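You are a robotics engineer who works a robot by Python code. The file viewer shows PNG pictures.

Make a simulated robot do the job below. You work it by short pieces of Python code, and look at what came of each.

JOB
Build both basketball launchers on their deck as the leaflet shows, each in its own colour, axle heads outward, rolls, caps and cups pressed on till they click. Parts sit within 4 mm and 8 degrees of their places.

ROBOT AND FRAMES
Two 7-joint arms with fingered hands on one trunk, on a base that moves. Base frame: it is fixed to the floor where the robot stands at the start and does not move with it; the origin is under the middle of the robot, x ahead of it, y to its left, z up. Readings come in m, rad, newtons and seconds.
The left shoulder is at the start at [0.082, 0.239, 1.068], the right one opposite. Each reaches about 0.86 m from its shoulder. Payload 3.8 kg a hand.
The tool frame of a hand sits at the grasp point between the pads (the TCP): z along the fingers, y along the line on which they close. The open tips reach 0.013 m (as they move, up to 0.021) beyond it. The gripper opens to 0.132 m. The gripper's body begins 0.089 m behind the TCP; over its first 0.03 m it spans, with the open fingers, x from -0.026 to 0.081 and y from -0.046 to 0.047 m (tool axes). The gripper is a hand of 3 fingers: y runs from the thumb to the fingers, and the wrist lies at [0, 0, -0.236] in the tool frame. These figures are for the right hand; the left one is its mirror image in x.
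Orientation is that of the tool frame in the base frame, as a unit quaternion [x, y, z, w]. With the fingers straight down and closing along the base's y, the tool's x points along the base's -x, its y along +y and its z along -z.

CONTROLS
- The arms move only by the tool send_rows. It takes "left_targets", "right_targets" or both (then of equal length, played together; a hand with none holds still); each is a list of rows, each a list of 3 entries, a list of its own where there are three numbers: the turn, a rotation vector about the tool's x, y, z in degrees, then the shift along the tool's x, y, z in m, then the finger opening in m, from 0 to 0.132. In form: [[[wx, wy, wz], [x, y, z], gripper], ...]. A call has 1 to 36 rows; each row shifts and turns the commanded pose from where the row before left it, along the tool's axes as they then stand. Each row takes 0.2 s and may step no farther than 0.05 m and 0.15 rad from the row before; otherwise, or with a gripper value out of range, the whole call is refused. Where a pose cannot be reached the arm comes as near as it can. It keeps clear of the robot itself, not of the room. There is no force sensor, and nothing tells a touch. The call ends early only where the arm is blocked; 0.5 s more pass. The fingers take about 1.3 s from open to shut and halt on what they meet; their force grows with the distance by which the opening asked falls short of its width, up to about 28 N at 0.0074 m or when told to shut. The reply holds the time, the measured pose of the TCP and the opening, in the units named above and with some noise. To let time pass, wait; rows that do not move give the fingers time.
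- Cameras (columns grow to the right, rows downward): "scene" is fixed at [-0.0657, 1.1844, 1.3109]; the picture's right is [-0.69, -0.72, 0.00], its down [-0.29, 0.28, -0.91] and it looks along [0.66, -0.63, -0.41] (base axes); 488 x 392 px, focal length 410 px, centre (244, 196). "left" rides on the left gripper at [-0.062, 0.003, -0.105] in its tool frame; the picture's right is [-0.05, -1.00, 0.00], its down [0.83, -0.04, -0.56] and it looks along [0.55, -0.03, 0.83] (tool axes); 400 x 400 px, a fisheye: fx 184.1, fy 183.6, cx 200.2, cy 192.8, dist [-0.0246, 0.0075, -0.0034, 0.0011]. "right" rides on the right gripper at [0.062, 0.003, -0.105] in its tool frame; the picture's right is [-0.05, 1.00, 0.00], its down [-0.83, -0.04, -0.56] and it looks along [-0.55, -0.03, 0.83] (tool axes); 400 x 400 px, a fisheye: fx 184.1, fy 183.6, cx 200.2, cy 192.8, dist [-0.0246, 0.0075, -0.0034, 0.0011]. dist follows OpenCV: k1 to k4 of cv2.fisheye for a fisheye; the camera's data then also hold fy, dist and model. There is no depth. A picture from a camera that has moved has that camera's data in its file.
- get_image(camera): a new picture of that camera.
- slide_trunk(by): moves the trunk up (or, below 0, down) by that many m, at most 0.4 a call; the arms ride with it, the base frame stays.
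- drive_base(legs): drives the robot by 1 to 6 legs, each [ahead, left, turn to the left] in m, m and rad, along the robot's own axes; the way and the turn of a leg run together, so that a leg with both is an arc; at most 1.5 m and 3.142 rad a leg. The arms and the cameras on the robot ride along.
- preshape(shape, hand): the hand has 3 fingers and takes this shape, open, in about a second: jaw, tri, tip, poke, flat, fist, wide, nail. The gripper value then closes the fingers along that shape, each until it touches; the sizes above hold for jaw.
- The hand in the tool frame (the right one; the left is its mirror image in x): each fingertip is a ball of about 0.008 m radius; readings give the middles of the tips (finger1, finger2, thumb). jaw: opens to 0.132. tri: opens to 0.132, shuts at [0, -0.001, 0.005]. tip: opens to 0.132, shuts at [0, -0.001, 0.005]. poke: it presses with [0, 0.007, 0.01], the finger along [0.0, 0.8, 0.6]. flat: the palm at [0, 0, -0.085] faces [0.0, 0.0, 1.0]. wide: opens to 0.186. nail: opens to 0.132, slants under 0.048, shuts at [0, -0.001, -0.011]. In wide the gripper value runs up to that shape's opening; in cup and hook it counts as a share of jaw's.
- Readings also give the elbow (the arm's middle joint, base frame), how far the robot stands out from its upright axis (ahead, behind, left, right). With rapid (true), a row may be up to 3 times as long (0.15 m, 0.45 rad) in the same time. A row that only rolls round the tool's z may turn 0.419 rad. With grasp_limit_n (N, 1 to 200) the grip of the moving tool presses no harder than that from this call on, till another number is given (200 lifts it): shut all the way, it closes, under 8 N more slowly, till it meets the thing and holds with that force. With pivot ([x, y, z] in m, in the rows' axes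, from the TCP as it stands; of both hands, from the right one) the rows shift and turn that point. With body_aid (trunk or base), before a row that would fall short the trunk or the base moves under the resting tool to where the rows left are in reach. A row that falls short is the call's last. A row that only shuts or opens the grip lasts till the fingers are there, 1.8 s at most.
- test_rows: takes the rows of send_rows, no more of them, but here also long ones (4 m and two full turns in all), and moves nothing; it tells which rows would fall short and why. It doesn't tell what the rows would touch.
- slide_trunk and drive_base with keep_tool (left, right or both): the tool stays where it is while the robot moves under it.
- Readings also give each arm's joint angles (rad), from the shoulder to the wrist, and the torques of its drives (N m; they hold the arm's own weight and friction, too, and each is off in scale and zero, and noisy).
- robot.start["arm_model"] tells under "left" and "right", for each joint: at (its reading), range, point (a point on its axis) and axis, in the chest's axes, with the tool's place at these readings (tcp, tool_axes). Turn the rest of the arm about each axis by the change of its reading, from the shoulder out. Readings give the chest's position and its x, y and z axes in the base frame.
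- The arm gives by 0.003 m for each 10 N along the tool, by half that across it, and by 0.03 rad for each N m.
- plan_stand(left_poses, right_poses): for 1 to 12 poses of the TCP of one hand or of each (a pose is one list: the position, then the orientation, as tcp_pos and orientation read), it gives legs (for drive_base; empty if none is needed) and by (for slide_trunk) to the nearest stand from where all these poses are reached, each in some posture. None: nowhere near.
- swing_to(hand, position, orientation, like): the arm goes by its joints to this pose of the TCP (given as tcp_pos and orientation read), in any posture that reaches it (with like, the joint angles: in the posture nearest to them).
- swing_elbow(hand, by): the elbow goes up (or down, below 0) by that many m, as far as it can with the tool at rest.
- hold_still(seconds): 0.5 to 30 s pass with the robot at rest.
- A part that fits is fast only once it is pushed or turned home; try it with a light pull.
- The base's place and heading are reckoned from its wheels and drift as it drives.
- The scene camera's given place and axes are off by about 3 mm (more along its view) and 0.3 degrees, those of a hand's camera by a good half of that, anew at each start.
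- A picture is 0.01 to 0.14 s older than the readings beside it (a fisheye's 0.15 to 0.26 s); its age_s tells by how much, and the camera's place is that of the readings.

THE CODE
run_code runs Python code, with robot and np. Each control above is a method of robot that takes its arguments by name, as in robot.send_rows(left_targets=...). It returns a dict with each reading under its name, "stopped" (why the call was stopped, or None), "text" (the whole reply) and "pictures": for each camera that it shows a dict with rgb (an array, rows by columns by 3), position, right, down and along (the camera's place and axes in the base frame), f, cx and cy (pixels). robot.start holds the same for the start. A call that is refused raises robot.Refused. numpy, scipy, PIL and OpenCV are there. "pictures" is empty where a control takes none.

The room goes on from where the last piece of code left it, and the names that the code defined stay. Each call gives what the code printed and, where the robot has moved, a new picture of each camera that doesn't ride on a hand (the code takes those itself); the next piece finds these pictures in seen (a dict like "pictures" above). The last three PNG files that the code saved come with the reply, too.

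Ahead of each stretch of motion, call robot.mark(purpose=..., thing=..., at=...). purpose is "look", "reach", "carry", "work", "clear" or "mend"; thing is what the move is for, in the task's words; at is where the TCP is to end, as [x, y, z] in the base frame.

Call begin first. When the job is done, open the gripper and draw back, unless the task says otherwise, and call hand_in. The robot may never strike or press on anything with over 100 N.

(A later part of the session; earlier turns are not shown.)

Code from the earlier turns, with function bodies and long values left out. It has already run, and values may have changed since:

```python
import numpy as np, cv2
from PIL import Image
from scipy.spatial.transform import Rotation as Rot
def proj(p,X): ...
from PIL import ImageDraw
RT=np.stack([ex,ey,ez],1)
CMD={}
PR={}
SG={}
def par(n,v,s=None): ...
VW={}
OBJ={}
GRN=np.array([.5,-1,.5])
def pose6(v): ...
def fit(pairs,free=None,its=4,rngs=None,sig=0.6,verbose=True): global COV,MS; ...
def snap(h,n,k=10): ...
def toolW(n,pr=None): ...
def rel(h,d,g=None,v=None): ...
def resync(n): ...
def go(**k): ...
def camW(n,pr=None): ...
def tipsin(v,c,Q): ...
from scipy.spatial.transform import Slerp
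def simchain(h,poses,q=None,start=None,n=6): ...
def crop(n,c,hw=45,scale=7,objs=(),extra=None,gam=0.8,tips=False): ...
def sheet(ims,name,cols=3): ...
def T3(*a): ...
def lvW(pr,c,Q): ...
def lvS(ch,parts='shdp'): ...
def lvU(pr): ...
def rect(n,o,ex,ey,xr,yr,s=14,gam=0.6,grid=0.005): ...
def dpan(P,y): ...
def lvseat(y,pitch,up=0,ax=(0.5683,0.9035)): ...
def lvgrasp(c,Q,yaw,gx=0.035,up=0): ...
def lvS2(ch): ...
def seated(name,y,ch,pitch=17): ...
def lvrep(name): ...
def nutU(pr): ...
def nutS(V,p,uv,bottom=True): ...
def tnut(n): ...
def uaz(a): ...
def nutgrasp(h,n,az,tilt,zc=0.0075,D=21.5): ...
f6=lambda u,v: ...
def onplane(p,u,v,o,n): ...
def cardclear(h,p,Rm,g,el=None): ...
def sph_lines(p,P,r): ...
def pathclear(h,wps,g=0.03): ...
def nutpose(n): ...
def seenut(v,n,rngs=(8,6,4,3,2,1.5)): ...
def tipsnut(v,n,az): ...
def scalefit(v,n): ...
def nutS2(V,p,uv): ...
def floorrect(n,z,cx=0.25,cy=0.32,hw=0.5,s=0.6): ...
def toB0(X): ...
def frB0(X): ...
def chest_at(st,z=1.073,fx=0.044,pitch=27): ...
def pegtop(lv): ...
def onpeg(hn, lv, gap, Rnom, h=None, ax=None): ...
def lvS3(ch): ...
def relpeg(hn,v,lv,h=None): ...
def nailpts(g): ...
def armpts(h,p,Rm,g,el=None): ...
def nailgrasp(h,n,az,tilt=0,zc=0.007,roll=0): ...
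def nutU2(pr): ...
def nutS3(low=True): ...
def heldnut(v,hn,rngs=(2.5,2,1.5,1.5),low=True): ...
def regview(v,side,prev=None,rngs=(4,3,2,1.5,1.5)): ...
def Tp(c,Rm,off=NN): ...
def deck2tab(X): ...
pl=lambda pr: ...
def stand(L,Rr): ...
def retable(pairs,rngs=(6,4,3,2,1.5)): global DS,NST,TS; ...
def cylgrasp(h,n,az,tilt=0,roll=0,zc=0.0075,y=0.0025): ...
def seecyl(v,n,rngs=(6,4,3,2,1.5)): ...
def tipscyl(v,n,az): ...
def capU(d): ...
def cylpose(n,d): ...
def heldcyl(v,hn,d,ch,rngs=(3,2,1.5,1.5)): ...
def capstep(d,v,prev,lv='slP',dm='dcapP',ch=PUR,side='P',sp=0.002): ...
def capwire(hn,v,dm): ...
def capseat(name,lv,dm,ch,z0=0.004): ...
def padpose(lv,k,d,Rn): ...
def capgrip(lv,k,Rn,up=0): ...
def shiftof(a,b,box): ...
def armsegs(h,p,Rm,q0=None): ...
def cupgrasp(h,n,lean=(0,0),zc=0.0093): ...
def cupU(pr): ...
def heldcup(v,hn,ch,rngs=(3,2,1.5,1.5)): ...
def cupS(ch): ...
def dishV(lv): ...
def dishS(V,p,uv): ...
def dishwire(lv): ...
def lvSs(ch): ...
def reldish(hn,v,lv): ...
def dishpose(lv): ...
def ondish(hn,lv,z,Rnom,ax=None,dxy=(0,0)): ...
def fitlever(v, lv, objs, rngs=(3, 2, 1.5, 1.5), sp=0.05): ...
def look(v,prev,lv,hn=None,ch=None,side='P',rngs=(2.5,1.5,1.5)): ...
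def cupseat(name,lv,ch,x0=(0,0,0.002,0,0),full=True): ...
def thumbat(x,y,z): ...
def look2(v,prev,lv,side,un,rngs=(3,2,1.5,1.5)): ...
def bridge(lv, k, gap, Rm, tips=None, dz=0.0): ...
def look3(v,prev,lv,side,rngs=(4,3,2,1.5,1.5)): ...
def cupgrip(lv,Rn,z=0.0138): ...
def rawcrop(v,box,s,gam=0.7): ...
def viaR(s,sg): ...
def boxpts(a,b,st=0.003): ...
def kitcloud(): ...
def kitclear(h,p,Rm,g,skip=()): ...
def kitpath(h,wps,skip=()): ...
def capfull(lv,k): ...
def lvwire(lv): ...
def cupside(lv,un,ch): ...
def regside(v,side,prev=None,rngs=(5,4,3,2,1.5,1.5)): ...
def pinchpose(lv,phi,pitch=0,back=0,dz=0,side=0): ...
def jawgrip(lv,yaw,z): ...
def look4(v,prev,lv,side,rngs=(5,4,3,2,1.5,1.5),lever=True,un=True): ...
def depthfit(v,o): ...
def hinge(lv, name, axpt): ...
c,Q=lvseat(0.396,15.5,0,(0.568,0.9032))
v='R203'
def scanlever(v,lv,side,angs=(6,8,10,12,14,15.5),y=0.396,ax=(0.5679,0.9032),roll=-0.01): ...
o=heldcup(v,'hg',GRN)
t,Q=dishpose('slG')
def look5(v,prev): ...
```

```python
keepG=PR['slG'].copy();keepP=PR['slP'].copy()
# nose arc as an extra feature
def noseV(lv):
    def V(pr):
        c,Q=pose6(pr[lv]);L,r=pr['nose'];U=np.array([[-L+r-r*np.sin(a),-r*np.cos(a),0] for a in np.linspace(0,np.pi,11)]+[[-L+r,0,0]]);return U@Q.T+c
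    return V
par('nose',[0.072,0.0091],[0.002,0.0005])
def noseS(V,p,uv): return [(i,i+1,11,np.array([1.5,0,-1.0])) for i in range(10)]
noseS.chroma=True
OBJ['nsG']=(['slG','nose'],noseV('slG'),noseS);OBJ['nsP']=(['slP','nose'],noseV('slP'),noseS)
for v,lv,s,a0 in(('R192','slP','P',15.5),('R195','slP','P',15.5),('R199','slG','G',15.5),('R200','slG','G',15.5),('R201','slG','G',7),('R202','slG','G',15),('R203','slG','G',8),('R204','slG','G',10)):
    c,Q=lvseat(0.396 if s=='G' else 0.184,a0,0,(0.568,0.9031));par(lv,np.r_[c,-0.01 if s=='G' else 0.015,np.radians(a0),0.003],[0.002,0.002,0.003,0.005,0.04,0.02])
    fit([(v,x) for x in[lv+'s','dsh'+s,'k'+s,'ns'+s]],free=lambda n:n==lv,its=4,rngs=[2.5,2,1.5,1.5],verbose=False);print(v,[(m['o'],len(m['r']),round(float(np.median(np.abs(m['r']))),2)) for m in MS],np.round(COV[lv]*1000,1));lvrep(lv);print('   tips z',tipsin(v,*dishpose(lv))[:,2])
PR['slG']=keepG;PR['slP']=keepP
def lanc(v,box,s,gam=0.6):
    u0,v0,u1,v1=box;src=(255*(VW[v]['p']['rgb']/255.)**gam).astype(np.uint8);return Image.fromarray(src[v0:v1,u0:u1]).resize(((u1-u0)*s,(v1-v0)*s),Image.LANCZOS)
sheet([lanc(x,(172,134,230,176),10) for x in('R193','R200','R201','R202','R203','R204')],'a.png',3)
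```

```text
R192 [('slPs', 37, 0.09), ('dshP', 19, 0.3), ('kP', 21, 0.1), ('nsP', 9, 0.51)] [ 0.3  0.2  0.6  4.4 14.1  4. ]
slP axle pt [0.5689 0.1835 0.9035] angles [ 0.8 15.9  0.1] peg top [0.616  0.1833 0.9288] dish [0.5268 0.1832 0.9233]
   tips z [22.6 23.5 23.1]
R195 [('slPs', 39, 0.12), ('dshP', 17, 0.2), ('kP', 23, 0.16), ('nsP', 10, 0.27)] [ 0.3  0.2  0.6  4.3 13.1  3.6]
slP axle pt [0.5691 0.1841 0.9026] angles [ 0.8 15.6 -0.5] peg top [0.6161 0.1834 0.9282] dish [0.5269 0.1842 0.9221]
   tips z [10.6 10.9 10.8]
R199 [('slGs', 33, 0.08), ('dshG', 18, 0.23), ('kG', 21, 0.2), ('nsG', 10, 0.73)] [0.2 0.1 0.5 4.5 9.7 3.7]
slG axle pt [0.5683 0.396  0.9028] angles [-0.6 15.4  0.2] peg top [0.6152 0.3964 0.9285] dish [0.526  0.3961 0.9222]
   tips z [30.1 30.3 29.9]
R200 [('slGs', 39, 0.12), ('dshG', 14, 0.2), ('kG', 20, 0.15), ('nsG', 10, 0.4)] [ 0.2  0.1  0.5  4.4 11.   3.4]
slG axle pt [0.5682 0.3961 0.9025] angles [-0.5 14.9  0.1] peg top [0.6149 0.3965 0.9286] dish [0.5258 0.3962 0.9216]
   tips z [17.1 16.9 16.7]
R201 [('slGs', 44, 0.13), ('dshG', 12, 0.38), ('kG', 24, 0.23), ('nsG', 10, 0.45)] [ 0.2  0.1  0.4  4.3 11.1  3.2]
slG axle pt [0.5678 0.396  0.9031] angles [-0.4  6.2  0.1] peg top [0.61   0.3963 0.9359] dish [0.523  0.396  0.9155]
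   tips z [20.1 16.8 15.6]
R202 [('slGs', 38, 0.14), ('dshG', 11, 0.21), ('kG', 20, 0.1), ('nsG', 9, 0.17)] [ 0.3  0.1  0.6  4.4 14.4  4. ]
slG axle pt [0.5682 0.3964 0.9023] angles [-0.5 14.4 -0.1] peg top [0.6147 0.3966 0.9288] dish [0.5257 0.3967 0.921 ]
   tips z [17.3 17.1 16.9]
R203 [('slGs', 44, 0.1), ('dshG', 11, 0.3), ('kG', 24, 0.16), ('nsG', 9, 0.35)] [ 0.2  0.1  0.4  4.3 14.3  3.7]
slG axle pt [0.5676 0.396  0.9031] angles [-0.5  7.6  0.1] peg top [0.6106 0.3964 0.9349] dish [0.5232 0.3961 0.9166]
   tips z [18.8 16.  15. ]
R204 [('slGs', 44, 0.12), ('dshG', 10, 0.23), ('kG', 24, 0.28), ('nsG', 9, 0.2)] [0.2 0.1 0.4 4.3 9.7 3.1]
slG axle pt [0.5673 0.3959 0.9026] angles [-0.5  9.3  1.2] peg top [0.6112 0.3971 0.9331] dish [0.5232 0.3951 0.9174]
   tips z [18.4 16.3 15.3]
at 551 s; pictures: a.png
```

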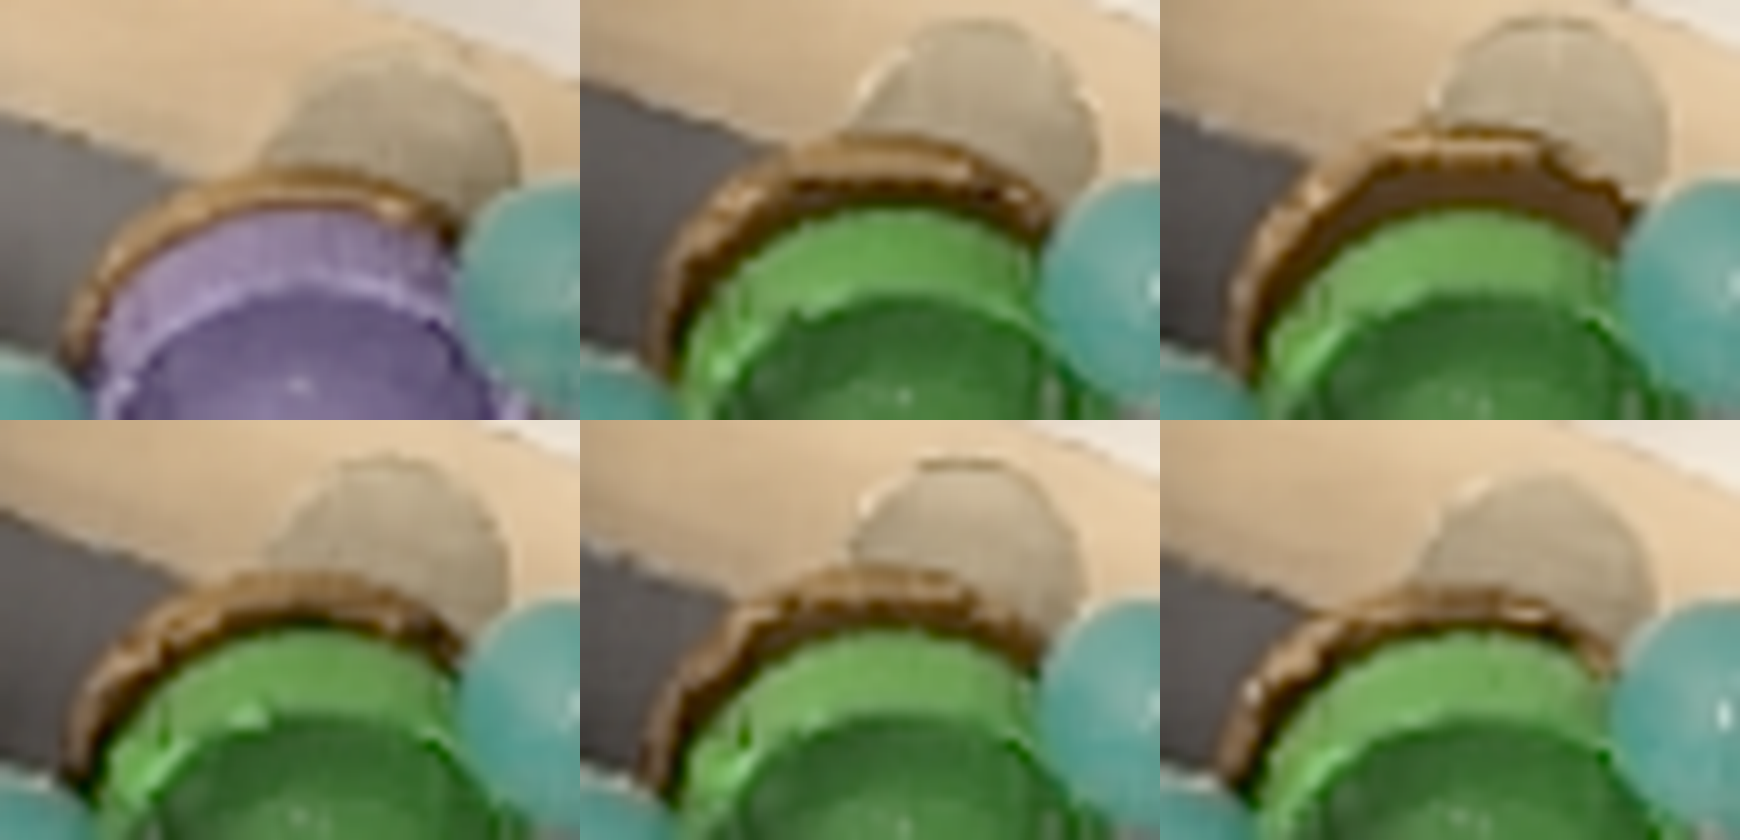

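```python
go(right=[rel('right',[0.0003,-0.0013,0.0],v=0.0007)],rest=3)
look5('R205','R204')
sheet([lanc(x,(172,134,230,176),10) for x in('R193','R204','R205')],'b.png',3)
```

```text
right t 552.0 at [530.5 392.  938. ] err [ 2.   0.  -0.4] rot [-0.12 -0.71  0.13] grip 0.0254 
    q [2.382, 0.386, -1.431, 1.62, -0.984, 1.532, 2.307] tq [14.55, 5.71, 5.17, -2.08, 0.29, 0.04, -0.12] 
    tips [[12.3, 19.4, 4.0], [-12.3, 19.8, 5.3], [0.4, -21.3, 4.5]]
R205 deck:69/0.17 dsc:31/0.23 qGi:14/0.13 qGo:45/0.15 | dv [-2.1 -1.   1.5  3.5  6.8 -0.3]
[527.3 392.1 938.6]
slG axle pt [0.5664 0.3957 0.903 ] angles [-0.4 12.7  0.5] peg top [0.612  0.3963 0.9308] dish [0.5233 0.3955 0.9204]
R205 hg@R205:21/0.12 | dv [-2.1 -1.   1.5  3.5  6.8 -0.3]
hg [-0.7  2.2  1.3] axis in tool [0.1 1.4] [ 0.4  0.3  0.8 17.2 14.6  1. ] [[-19.1, 10.2, -2.3], [3.0, 21.0, -3.6], [9.0, -21.6, -3.8]]
cup underside from dish centre (plank top) [-1.5 -1.3  5.4] tilt [ 2.2 -0.1] tips [[-20.4, 8.5, 15.9], [1.5, 19.7, 13.8], [8.1, -22.8, 13.3]]
at 552 s; pictures: scene, a.png, b.png
```

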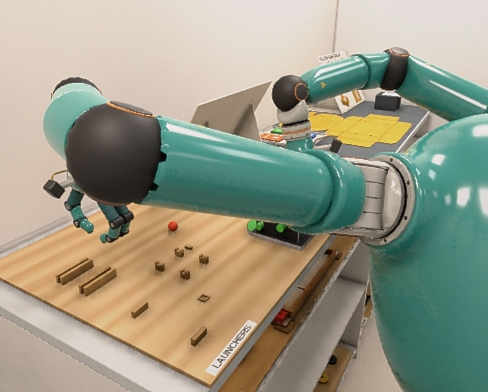

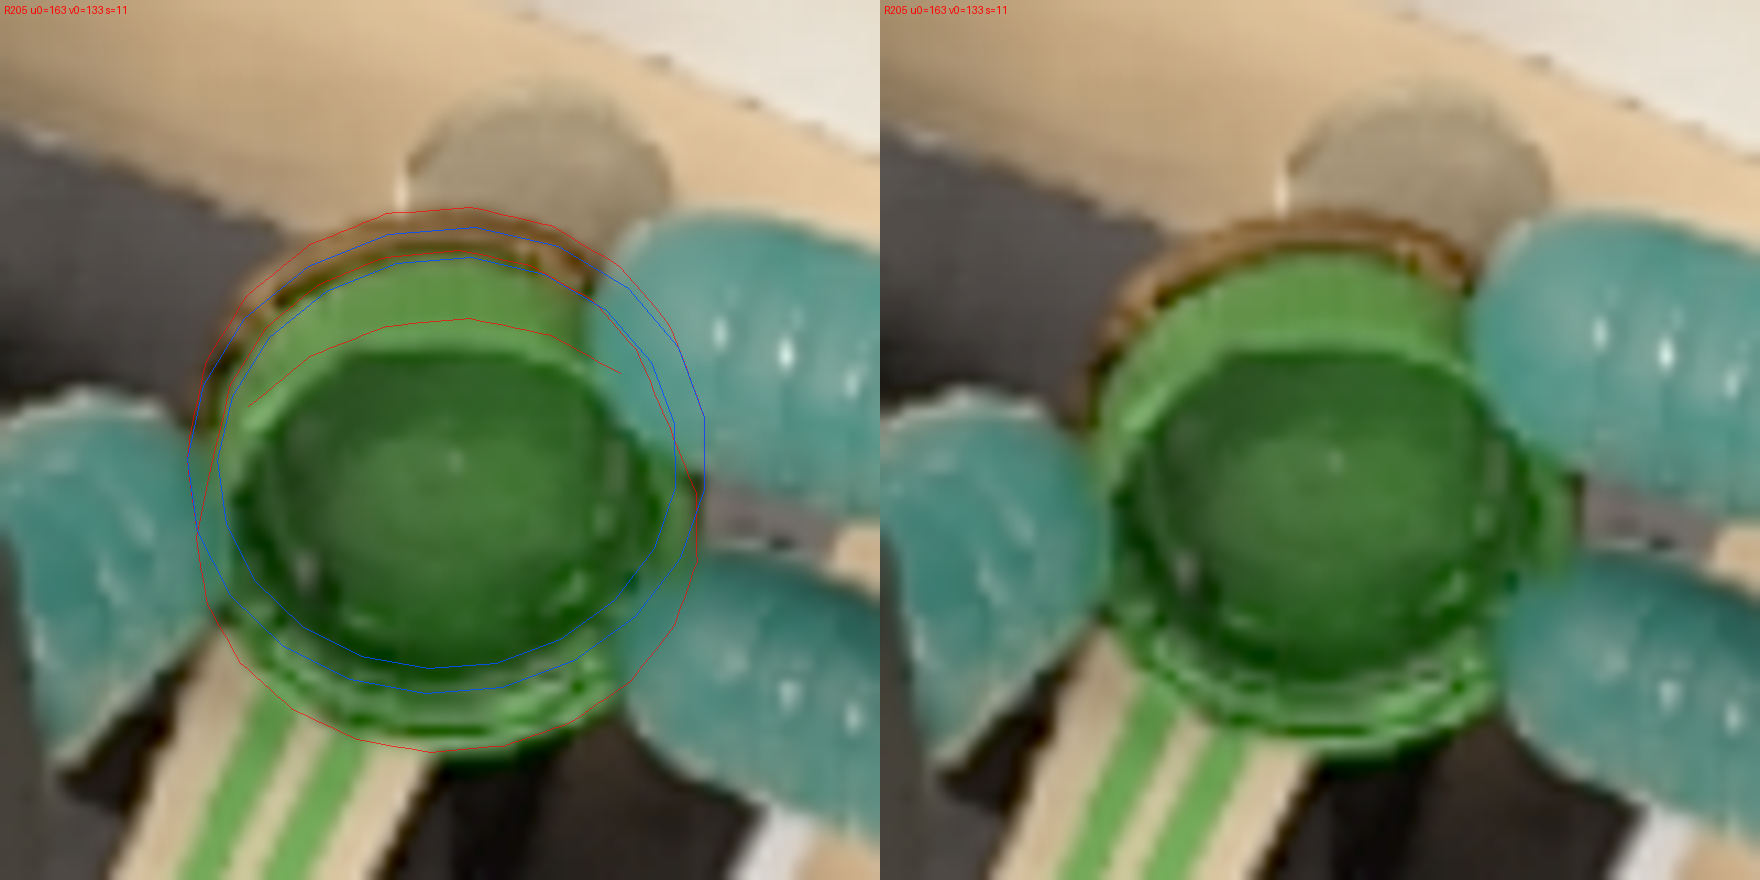

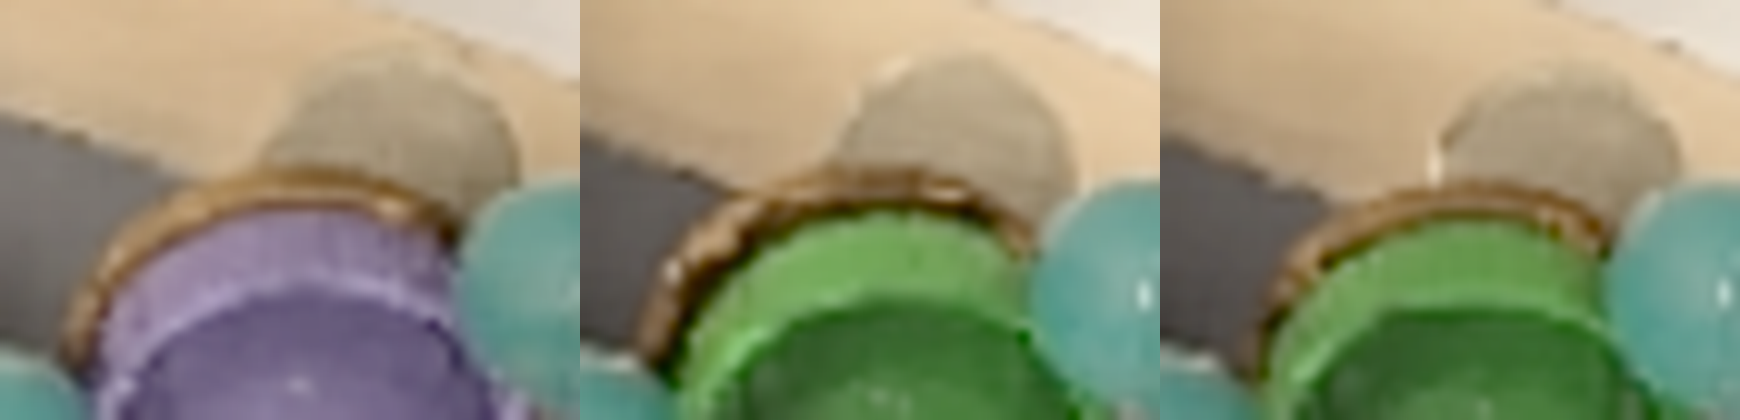

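```python
go(right=[rel('right',[0.0019,0.0005,-0.0005],v=0.0007)],rest=3)
look5('R206','R204')
sheet([lanc(x,(172,134,230,176),10) for x in('R193','R205','R206')],'b.png',3)
```

```text
right t 553.9 at [532.2 392.9 937.3] err [ 1.8  0.4 -0.6] rot [-0.12 -0.71  0.13] grip 0.0239 
    q [2.381, 0.38, -1.433, 1.609, -0.986, 1.534, 2.302] tq [13.98, 6.03, 5.17, -2.36, 0.11, 0.0, -0.09] 
    tips [[12.1, 19.0, 4.9], [-12.3, 19.8, 5.3], [0.4, -21.3, 4.5]]
R206 deck:67/0.14 dsc:31/0.27 qGi:7/0.15 qGo:47/0.16 | dv [-2.  -0.4 -0.2  1.5  7.3 -0.6]
[529.3 393.3 936.9]
slG axle pt [0.5676 0.3959 0.9031] angles [-0.5 10.9 -0.4] peg top [0.6124 0.3959 0.9324] dish [0.524  0.3964 0.9192]
R206 hg@R206:18/0.13 | dv [-2.  -0.4 -0.2  1.5  7.3 -0.6]
hg [-0.5  2.1  1.3] axis in tool [-0.3  1.4] [ 0.4  0.3  0.8 17.6 18.3  1. ] [[-18.6, 10.1, -3.3], [3.2, 21.2, -3.5], [9.1, -21.4, -3.8]]
cup underside from dish centre (plank top) [-0.2 -1.2  5.2] tilt [4.3 0.2] tips [[-18.4, 8.3, 15.4], [2.9, 20.1, 13.5], [10.1, -22.3, 12.8]]
at 554 s; pictures: scene, a.png, b.png
```

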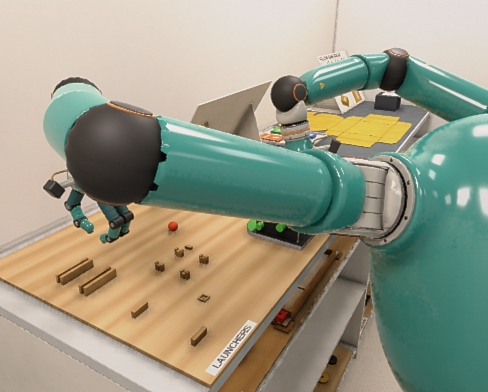

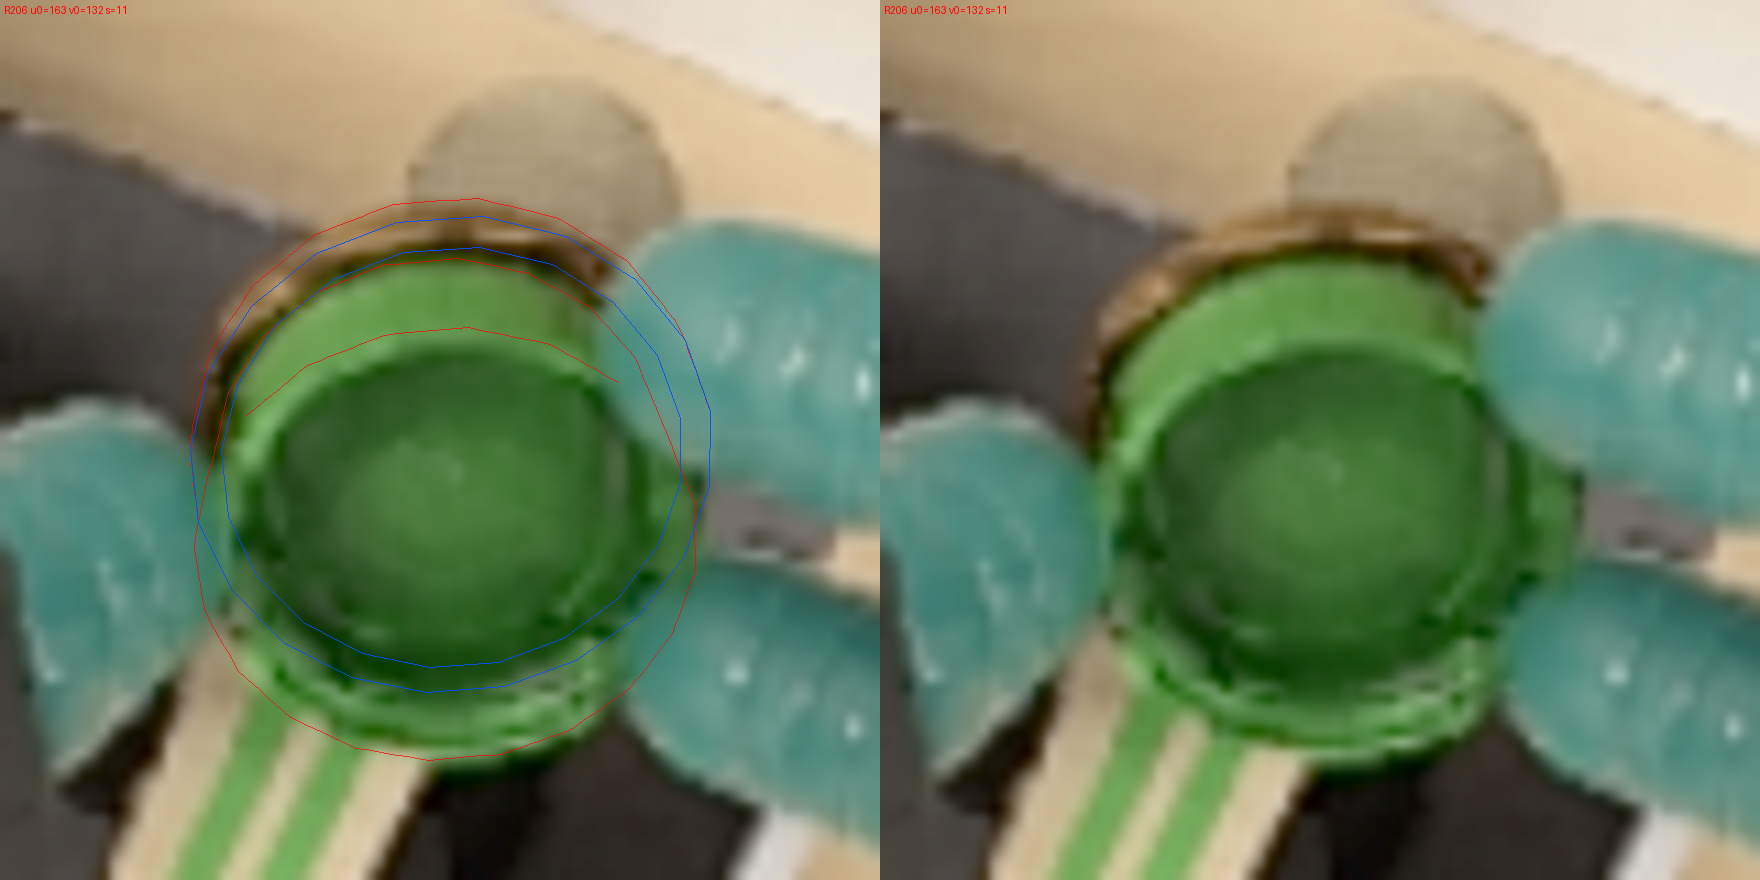

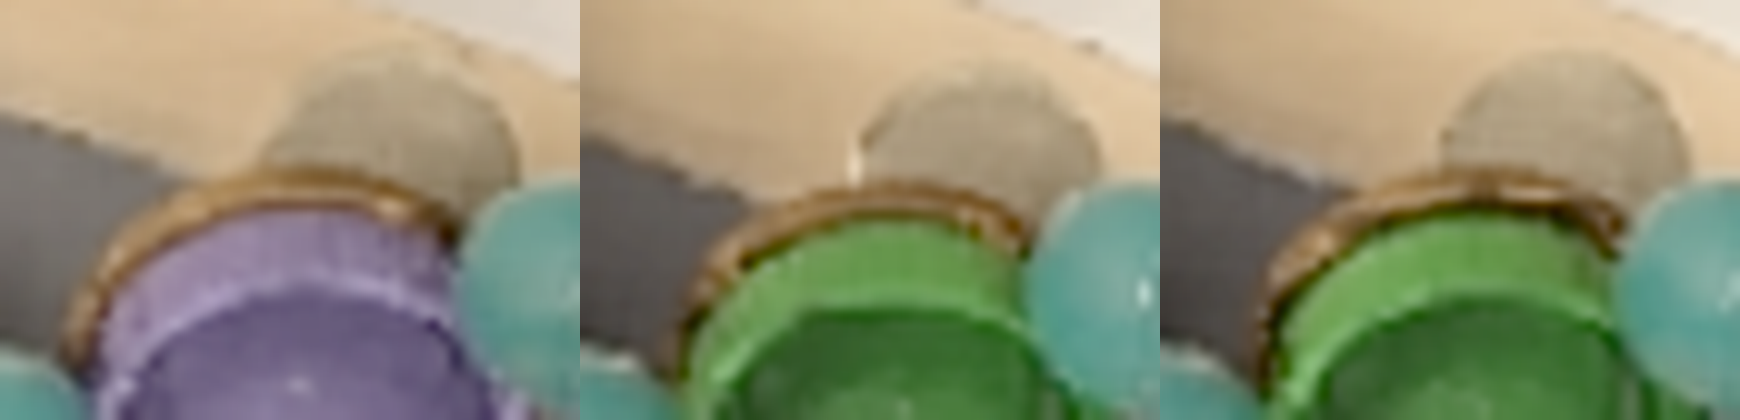

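```python
robot.mark(purpose='carry',thing='green cup',at=(CMD['right'][0]+[0,0,0.002]).tolist())
go(right=[rel('right',[0.0006,0.0,0.0019],v=0.0008)],rest=2)
look5('R207','R206')
sheet([lanc(x,(172,134,230,176),10) for x in('R193','R206','R207')],'b.png',3)
```

```text
right t 555.2 at [532.4 392.1 939.5] err [ 1.4 -0.3 -0.3] rot [-0.12 -0.71  0.13] grip 0.0245 
    q [2.382, 0.38, -1.431, 1.604, -0.983, 1.539, 2.3] tq [14.27, 6.05, 5.06, -2.0, 0.28, -0.05, -0.06] 
    tips [[12.1, 19.0, 4.9], [-12.3, 19.8, 5.3], [0.4, -21.3, 4.5]]
R207 deck:65/0.15 dsc:33/0.22 qGi:8/0.18 qGo:45/0.14 | dv [-1.7 -0.5 -0.1  2.1  6.3  0.3]
[530.2 392.7 939.4]
slG axle pt [0.5674 0.3958 0.9031] angles [-0.5 14.9  0.2] peg top [0.6141 0.3962 0.9291] dish [0.525  0.3959 0.9221]
R207 hg@R207:22/0.20 | dv [-1.7 -0.5 -0.1  2.1  6.3  0.3]
hg [-0.6  2.5  1.4] axis in tool [-0.2  1.8] [ 0.4  0.3  0.7 17.2 15.7  1. ] [[-18.5, 9.7, -3.1], [3.2, 20.8, -3.3], [9.2, -21.8, -3.9]]
cup underside from dish centre (plank top) [-0.5 -0.9  4.6] tilt [0.  0.4] tips [[-19.3, 8.5, 13.5], [2.2, 20.0, 13.2], [9.1, -22.4, 12.9]]
at 555 s; pictures: scene, a.png, b.png
```

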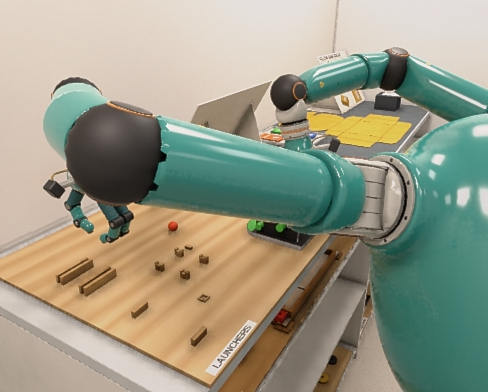

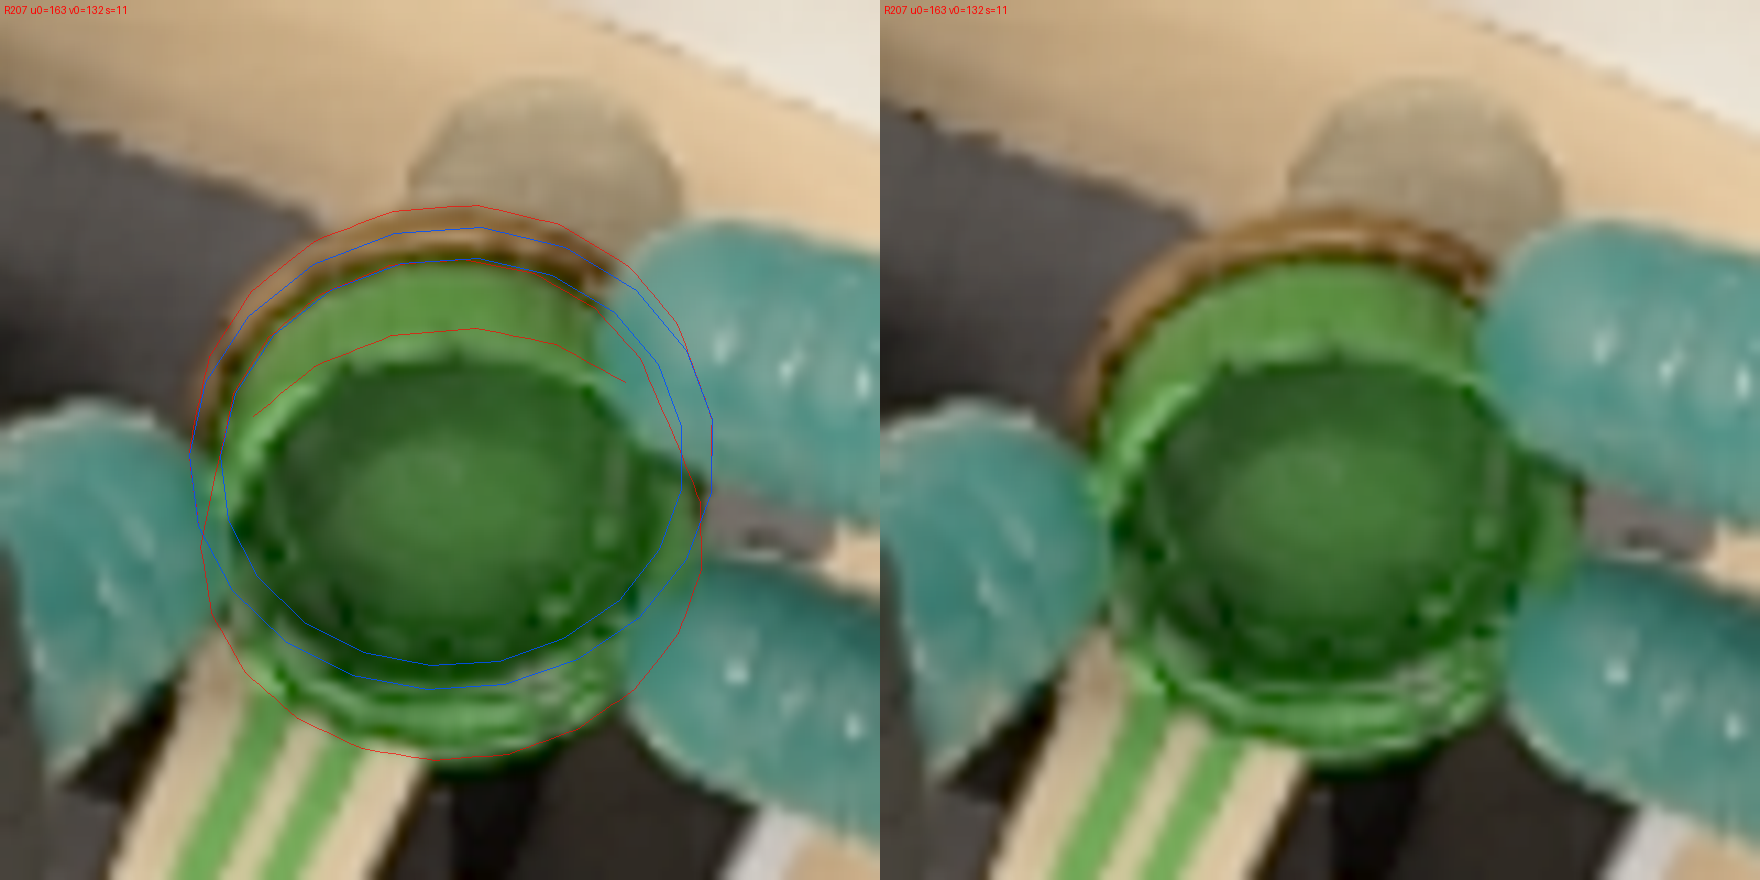

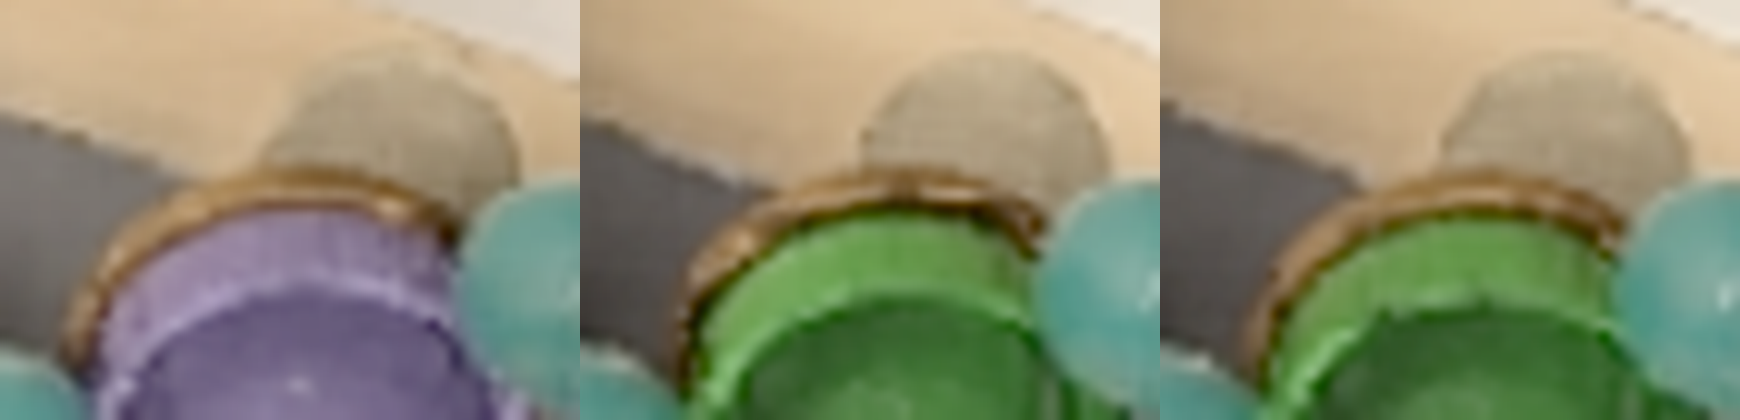

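```python
robot.mark(purpose='clear',thing='green cup',at=CMD['right'][0].tolist())
go(grip={'right':0.036},rest=1,quiet=True)
cupseat('uG','slG',GRN,(0.0,0.0,0.0026,0.0,0),full=False);SG['uG'][1][:]=[0.001,0.001,0.002,0.04,0.04]
look4('R208','R207','slG','G',rngs=(3,2,1.5,1.5))
resync('R208');KC=kitcloud()
t,Q=dishpose('slG');PH=62
pp,Rp=pinchpose('slG',PH,0,0,-0.001);pb,_=pinchpose('slG',PH,0,0.042,-0.001);pa,_=pinchpose('slG',PH,0,0.02,-0.001)
sl=Slerp([0,1],Rot.from_matrix(np.array([CMD['right'][1],Rp])));n=RT@Q[:,2];p0=CMD['right'][0]
WR=[(p0+n*0.022,None,0.038,0.012),(p0+n*0.036+RT@[-0.014,-0.012,0],sl(0.25).as_matrix(),0.04),(pb+RT@[-0.005,-0.005,0.033],sl(0.65).as_matrix(),0.042),(pb,Rp,0.042),(pa,Rp,0.042,0.012)]
kitpath('right',WR+[(pp,Rp,0.032)]);simchain('right',[(w[0],w[1]) for w in WR[1:]]+[(pp,Rp)]);go(right=WR+[(pp,Rp,0.032)],test=True)
```

```text
R208 deck:67/0.18 dsc:36/0.35 qGi:8/0.49 qGo:47/0.12 | dv [-1.8 -0.3  0.   1.   6.2 -0.6]
R208 slGs:39/0.09 dshG:16/0.25 kG:21/0.12 | dv [-1.8 -0.3  0.   1.   6.2 -0.6]
slG axle pt [0.5676 0.3959 0.9031] angles [-0.4 15.7  0.2] peg top [0.6146 0.3963 0.9285] dish [0.5254 0.3959 0.9227]
R208 uG:21/0.19 | dv [-1.8 -0.3  0.   1.   6.2 -0.6]
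uG [ 0.2 -0.4  3.8] [ 0.9 -1.1]
tips [[-23.4, 15.1, 12.3], [-1.0, 25.7, 12.6], [11.6, -26.9, 13.3]]
resync right [530.1 392.9 939.2] d [-0.9  0.4 -0.5] [ 0.   -0.47  0.1 ]
right [0.536 0.393 0.96 ] [(3.1, 'slGcup'), (9.9, 'slG'), (12.3, 'Gi')]
right [0.526 0.381 0.974] [(17.1, 'slGcup'), (29.0, 'Gi'), (30.5, 'slG')]
right [0.501 0.35  0.965] [(24.0, 'slGcup'), (30.6, 'Gi'), (36.5, 'slG')]
right [0.506 0.355 0.932] [(21.2, 'table'), (25.9, 'slGcup'), (27.1, 'Gi')]
right [0.516 0.374 0.929] [(11.9, 'slGcup'), (13.4, 'table'), (15.9, 'slG')]
right [0.525 0.392 0.926] [(5.7, 'slGcup'), (6.8, 'table'), (9.2, 'slG')]
right [0.526 0.381 0.974] q [ 2.25  0.67 -1.32  1.82 -0.91  1.29  2.44] worst 0.0000 elbow [0.42 0.03 1.18] turn 25
right [0.501 0.35  0.965] q [ 1.87  1.13 -1.24  2.27 -0.95  0.67  2.56] worst 0.0000 elbow [ 0.31 -0.09  1.1 ] turn 40
right [0.506 0.355 0.932] q [ 1.5   1.19 -1.38  2.45 -1.11 -0.05  2.53] worst 0.0000 elbow [ 0.25 -0.11  1.02] turn 35
right [0.516 0.374 0.929] q [ 1.65  1.11 -1.55  2.43 -1.03 -0.17  2.47] worst 0.0000 elbow [ 0.29 -0.1   1.04] turn 0
right [0.525 0.392 0.926] q [ 1.73  1.04 -1.63  2.4  -0.96 -0.25  2.43] worst 0.0000 elbow [ 0.32 -0.08  1.05] turn 0
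22 rows: ['every row is in reach']
at 557 s; pictures: scene, a.png
```

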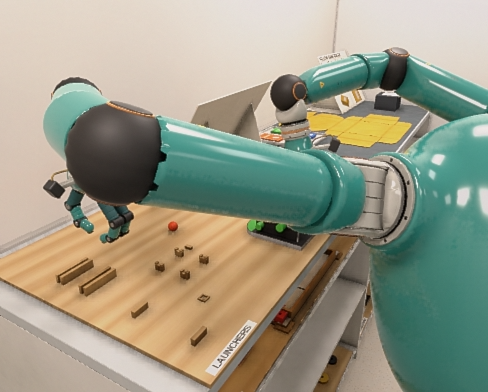

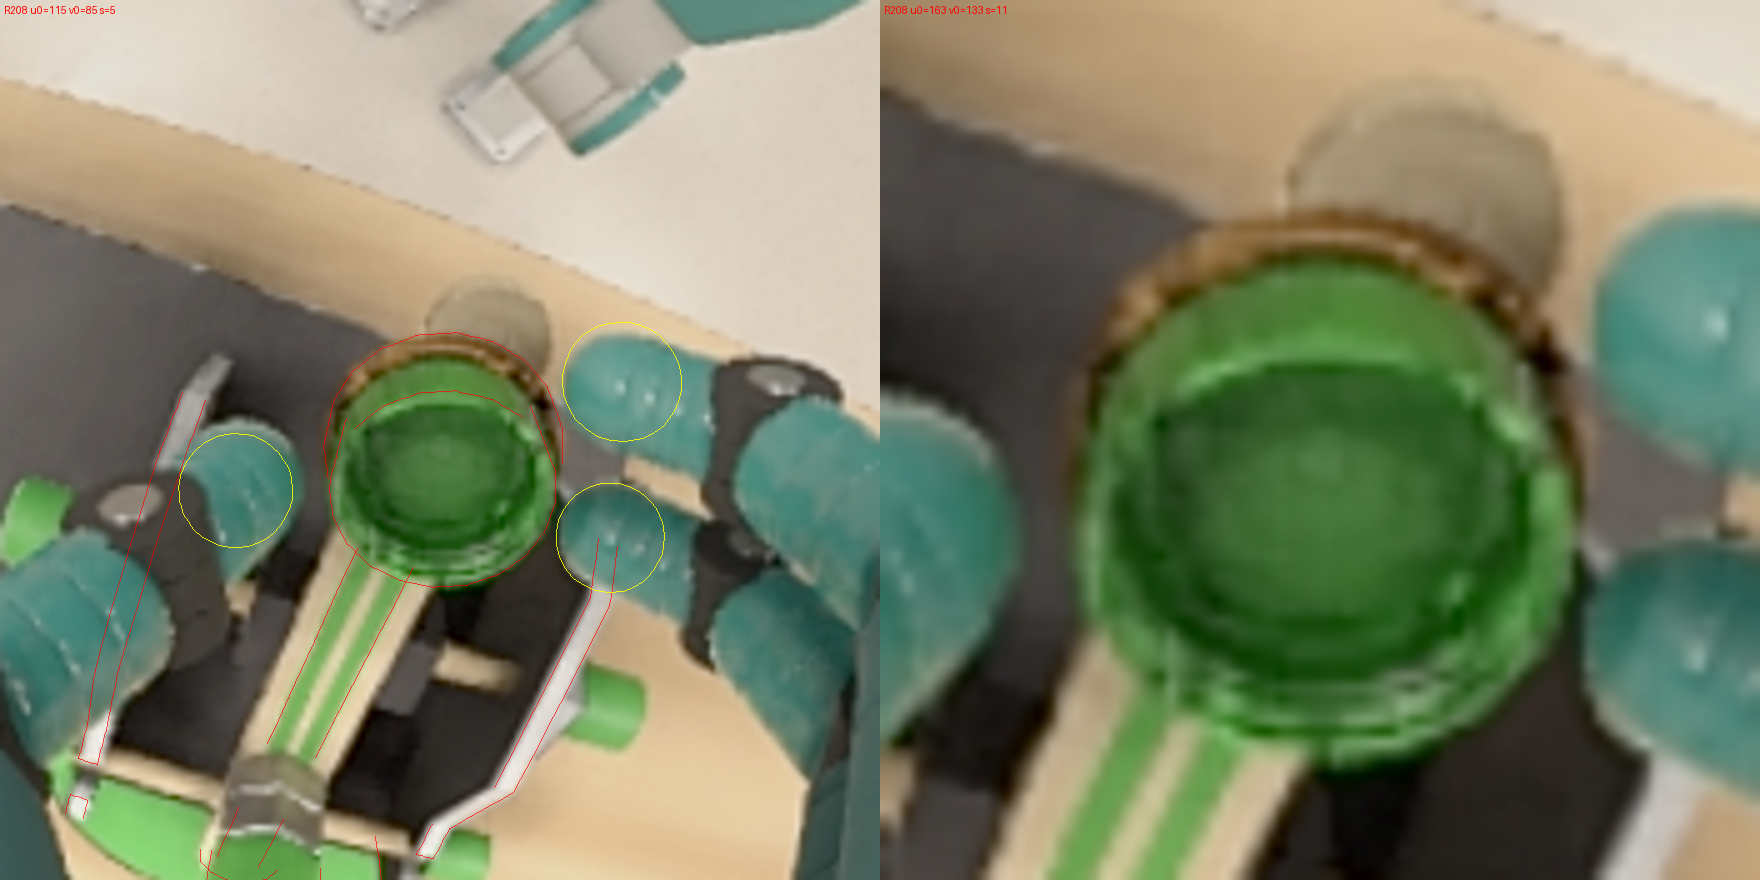

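```python
robot.mark(purpose='reach',thing='green cup',at=pp.tolist())
go(right=WR,rest=3)
PR['uG'][:]=[0.0002,0,0.0026,0,0];cupside('slG','uG',GRN)
snap('right','R209');regside('R209','G')
print('tips',tipsin('R209',t,Q).tolist())
crop('R209',t,hw=90,scale=6,objs=['kG','uGs','qGo','qGi','deck'],extra=dishwire('slG')+lvwire('slG'),gam=0.7,tips=True).save('a.png')
```

```text
right t 561.1 at [518.6 373.9 928.3] err [ 2.8 -0.1 -0.7] rot [-0.06  0.04  0.17] grip 0.0405 
    q [1.646, 1.108, -1.538, 2.417, -1.051, -0.159, 2.494] tq [11.63, 5.14, 4.93, 2.46, -0.01, -0.61, -0.1] 
    tips [[12.1, 28.1, 5.5], [-12.0, 28.6, 5.9], [0.0, -29.8, 4.3]]
R209 qGi:54/0.13 qGo:31/0.14 uGs:24/0.44 | dv [-2.   0.2 -0.1 -2.5 -2.3  3.5]
[0.6 0.4 0.5 3.8 3.1 2.8]
tips [[-19.6, -10.7, 30.5], [2.0, -21.5, 31.0], [-9.4, -17.7, -27.4]]
at 561 s; pictures: scene, a.png
```

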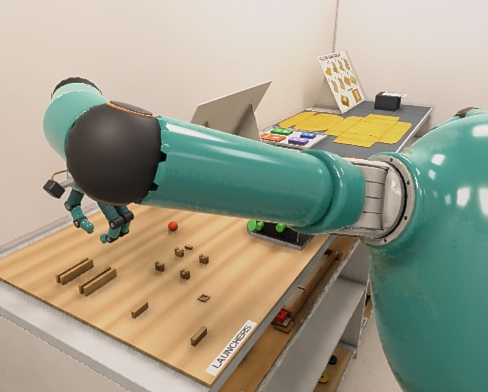

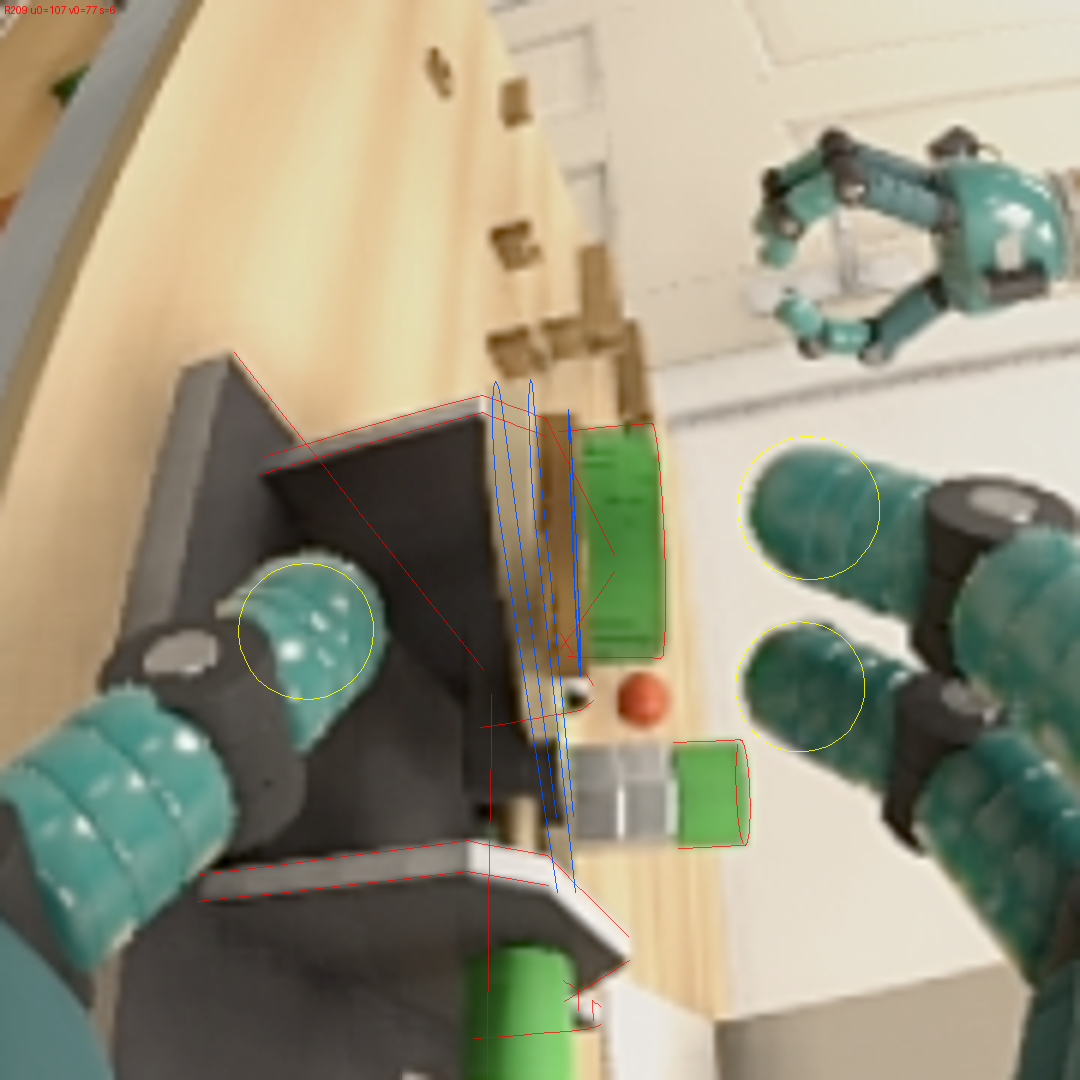

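```python
def sideimg(v,lv,xc,W=0.04,zr=(-0.008,0.042),s=12000):
    # resample the picture on the plane through the lever's local axis at xc, facing the camera
    p=camW(v);c,Q=pose6(PR[lv]);o=c+Q@[xc,0,0];n=Q[:,2];d=p['position']-o;d-=n*(d@n);e=np.cross(n,d);e/=np.linalg.norm(e)
    a=np.arange(-W/2,W/2,1/s);z=np.arange(zr[1],zr[0],-1/s);X=o+a[None,:,None]*e+z[:,None,None]*n
    uv=proj(p,X.reshape(-1,3)).reshape(len(z),len(a),2).astype(np.float32);im=Image.fromarray(cv2.remap(p['rgb'],uv[...,0],uv[...,1],cv2.INTER_LANCZOS4));dr=ImageDraw.Draw(im)
    for k in range(int(zr[0]*1000),int(zr[1]*1000)+1):
        y=(zr[1]-k/1000)*s;dr.line([(0,y),(25 if k%5==0 else 8,y)],fill=(255,0,0))
        if k%5==0: dr.text((28,y-5),str(k),fill=(255,0,0))
    dr.text((60,2),v,fill=(255,0,0));return im
sheet([sideimg(v,lv,0.0384,0.036) for v,lv in(('R188','slP'),('R189','slP'),('R191','slP'),('R209','slG'))],'a.png',4)
```

```text
at 561 s; pictures: a.png
```

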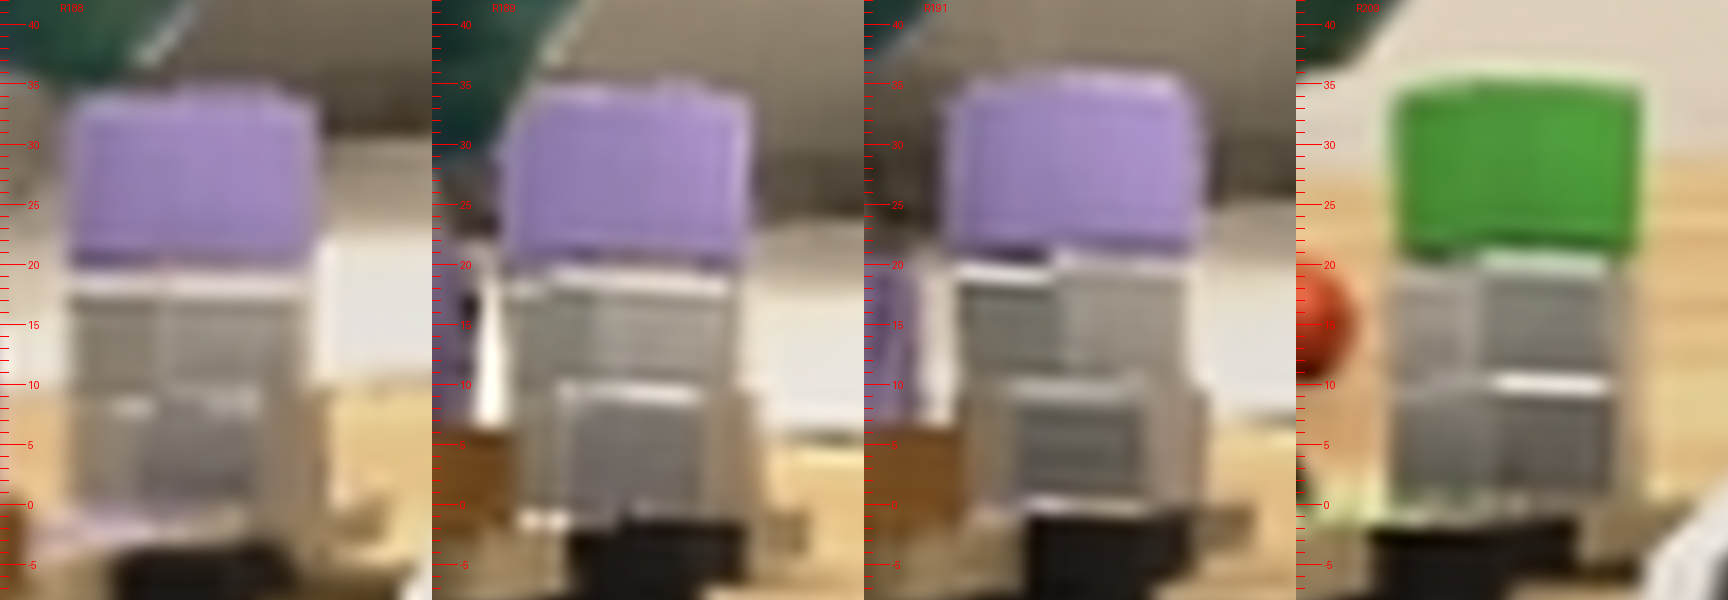

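```python
resync('R209')
pp,Rp=pinchpose('slG',PH,0,0,-0.0018)
kitpath('right',[(pp,Rp,0.03)])
go(right=[(pp,Rp,0.03,0.005)],rest=3)
snap('right','R210');regside('R210','G','R209',rngs=(4,3,2,1.5,1.5))
print('tips',tipsin('R210',t,Q).tolist())
sheet([crop('R210',t,hw=55,scale=8,objs=['kG','uGs','qGo','qGi'],extra=dishwire('slG')+lvwire('slG'),gam=0.7,tips=True),crop('R210',t,hw=55,scale=8,gam=0.7)],'a.png',2)
```

```text
resync right [515.8 374.5 928.1] d [-0.1  0.5 -0.9] [-0.22  0.    0.34]
right [0.525 0.392 0.926] [(4.0, 'slGcup'), (6.4, 'table'), (9.0, 'slG')]
right t 563.0 at [526.5 391.6 926.7] err [ 1.9 -0.1  1.1] rot [-0.06  0.01 -0.32] grip 0.031 
    q [1.742, 1.031, -1.635, 2.396, -0.956, -0.257, 2.428] tq [11.56, 4.39, 4.88, 2.44, -0.06, -0.53, -0.09] 
    tips [[11.7, 23.8, 5.5], [-11.9, 23.6, 5.1], [0.0, -23.6, 4.2]]
R210 qGi:65/0.16 qGo:39/0.30 uGs:28/0.18 | dv [-3.7 -0.1  0.6 -5.4 -4.4 -1. ]
[0.5 0.3 0.5 3.5 3.3 2.9]
tips [[-10.8, 7.2, 26.2], [9.7, -4.4, 26.1], [-1.1, 0.2, -21.1]]
at 563 s; pictures: scene, a.png
```

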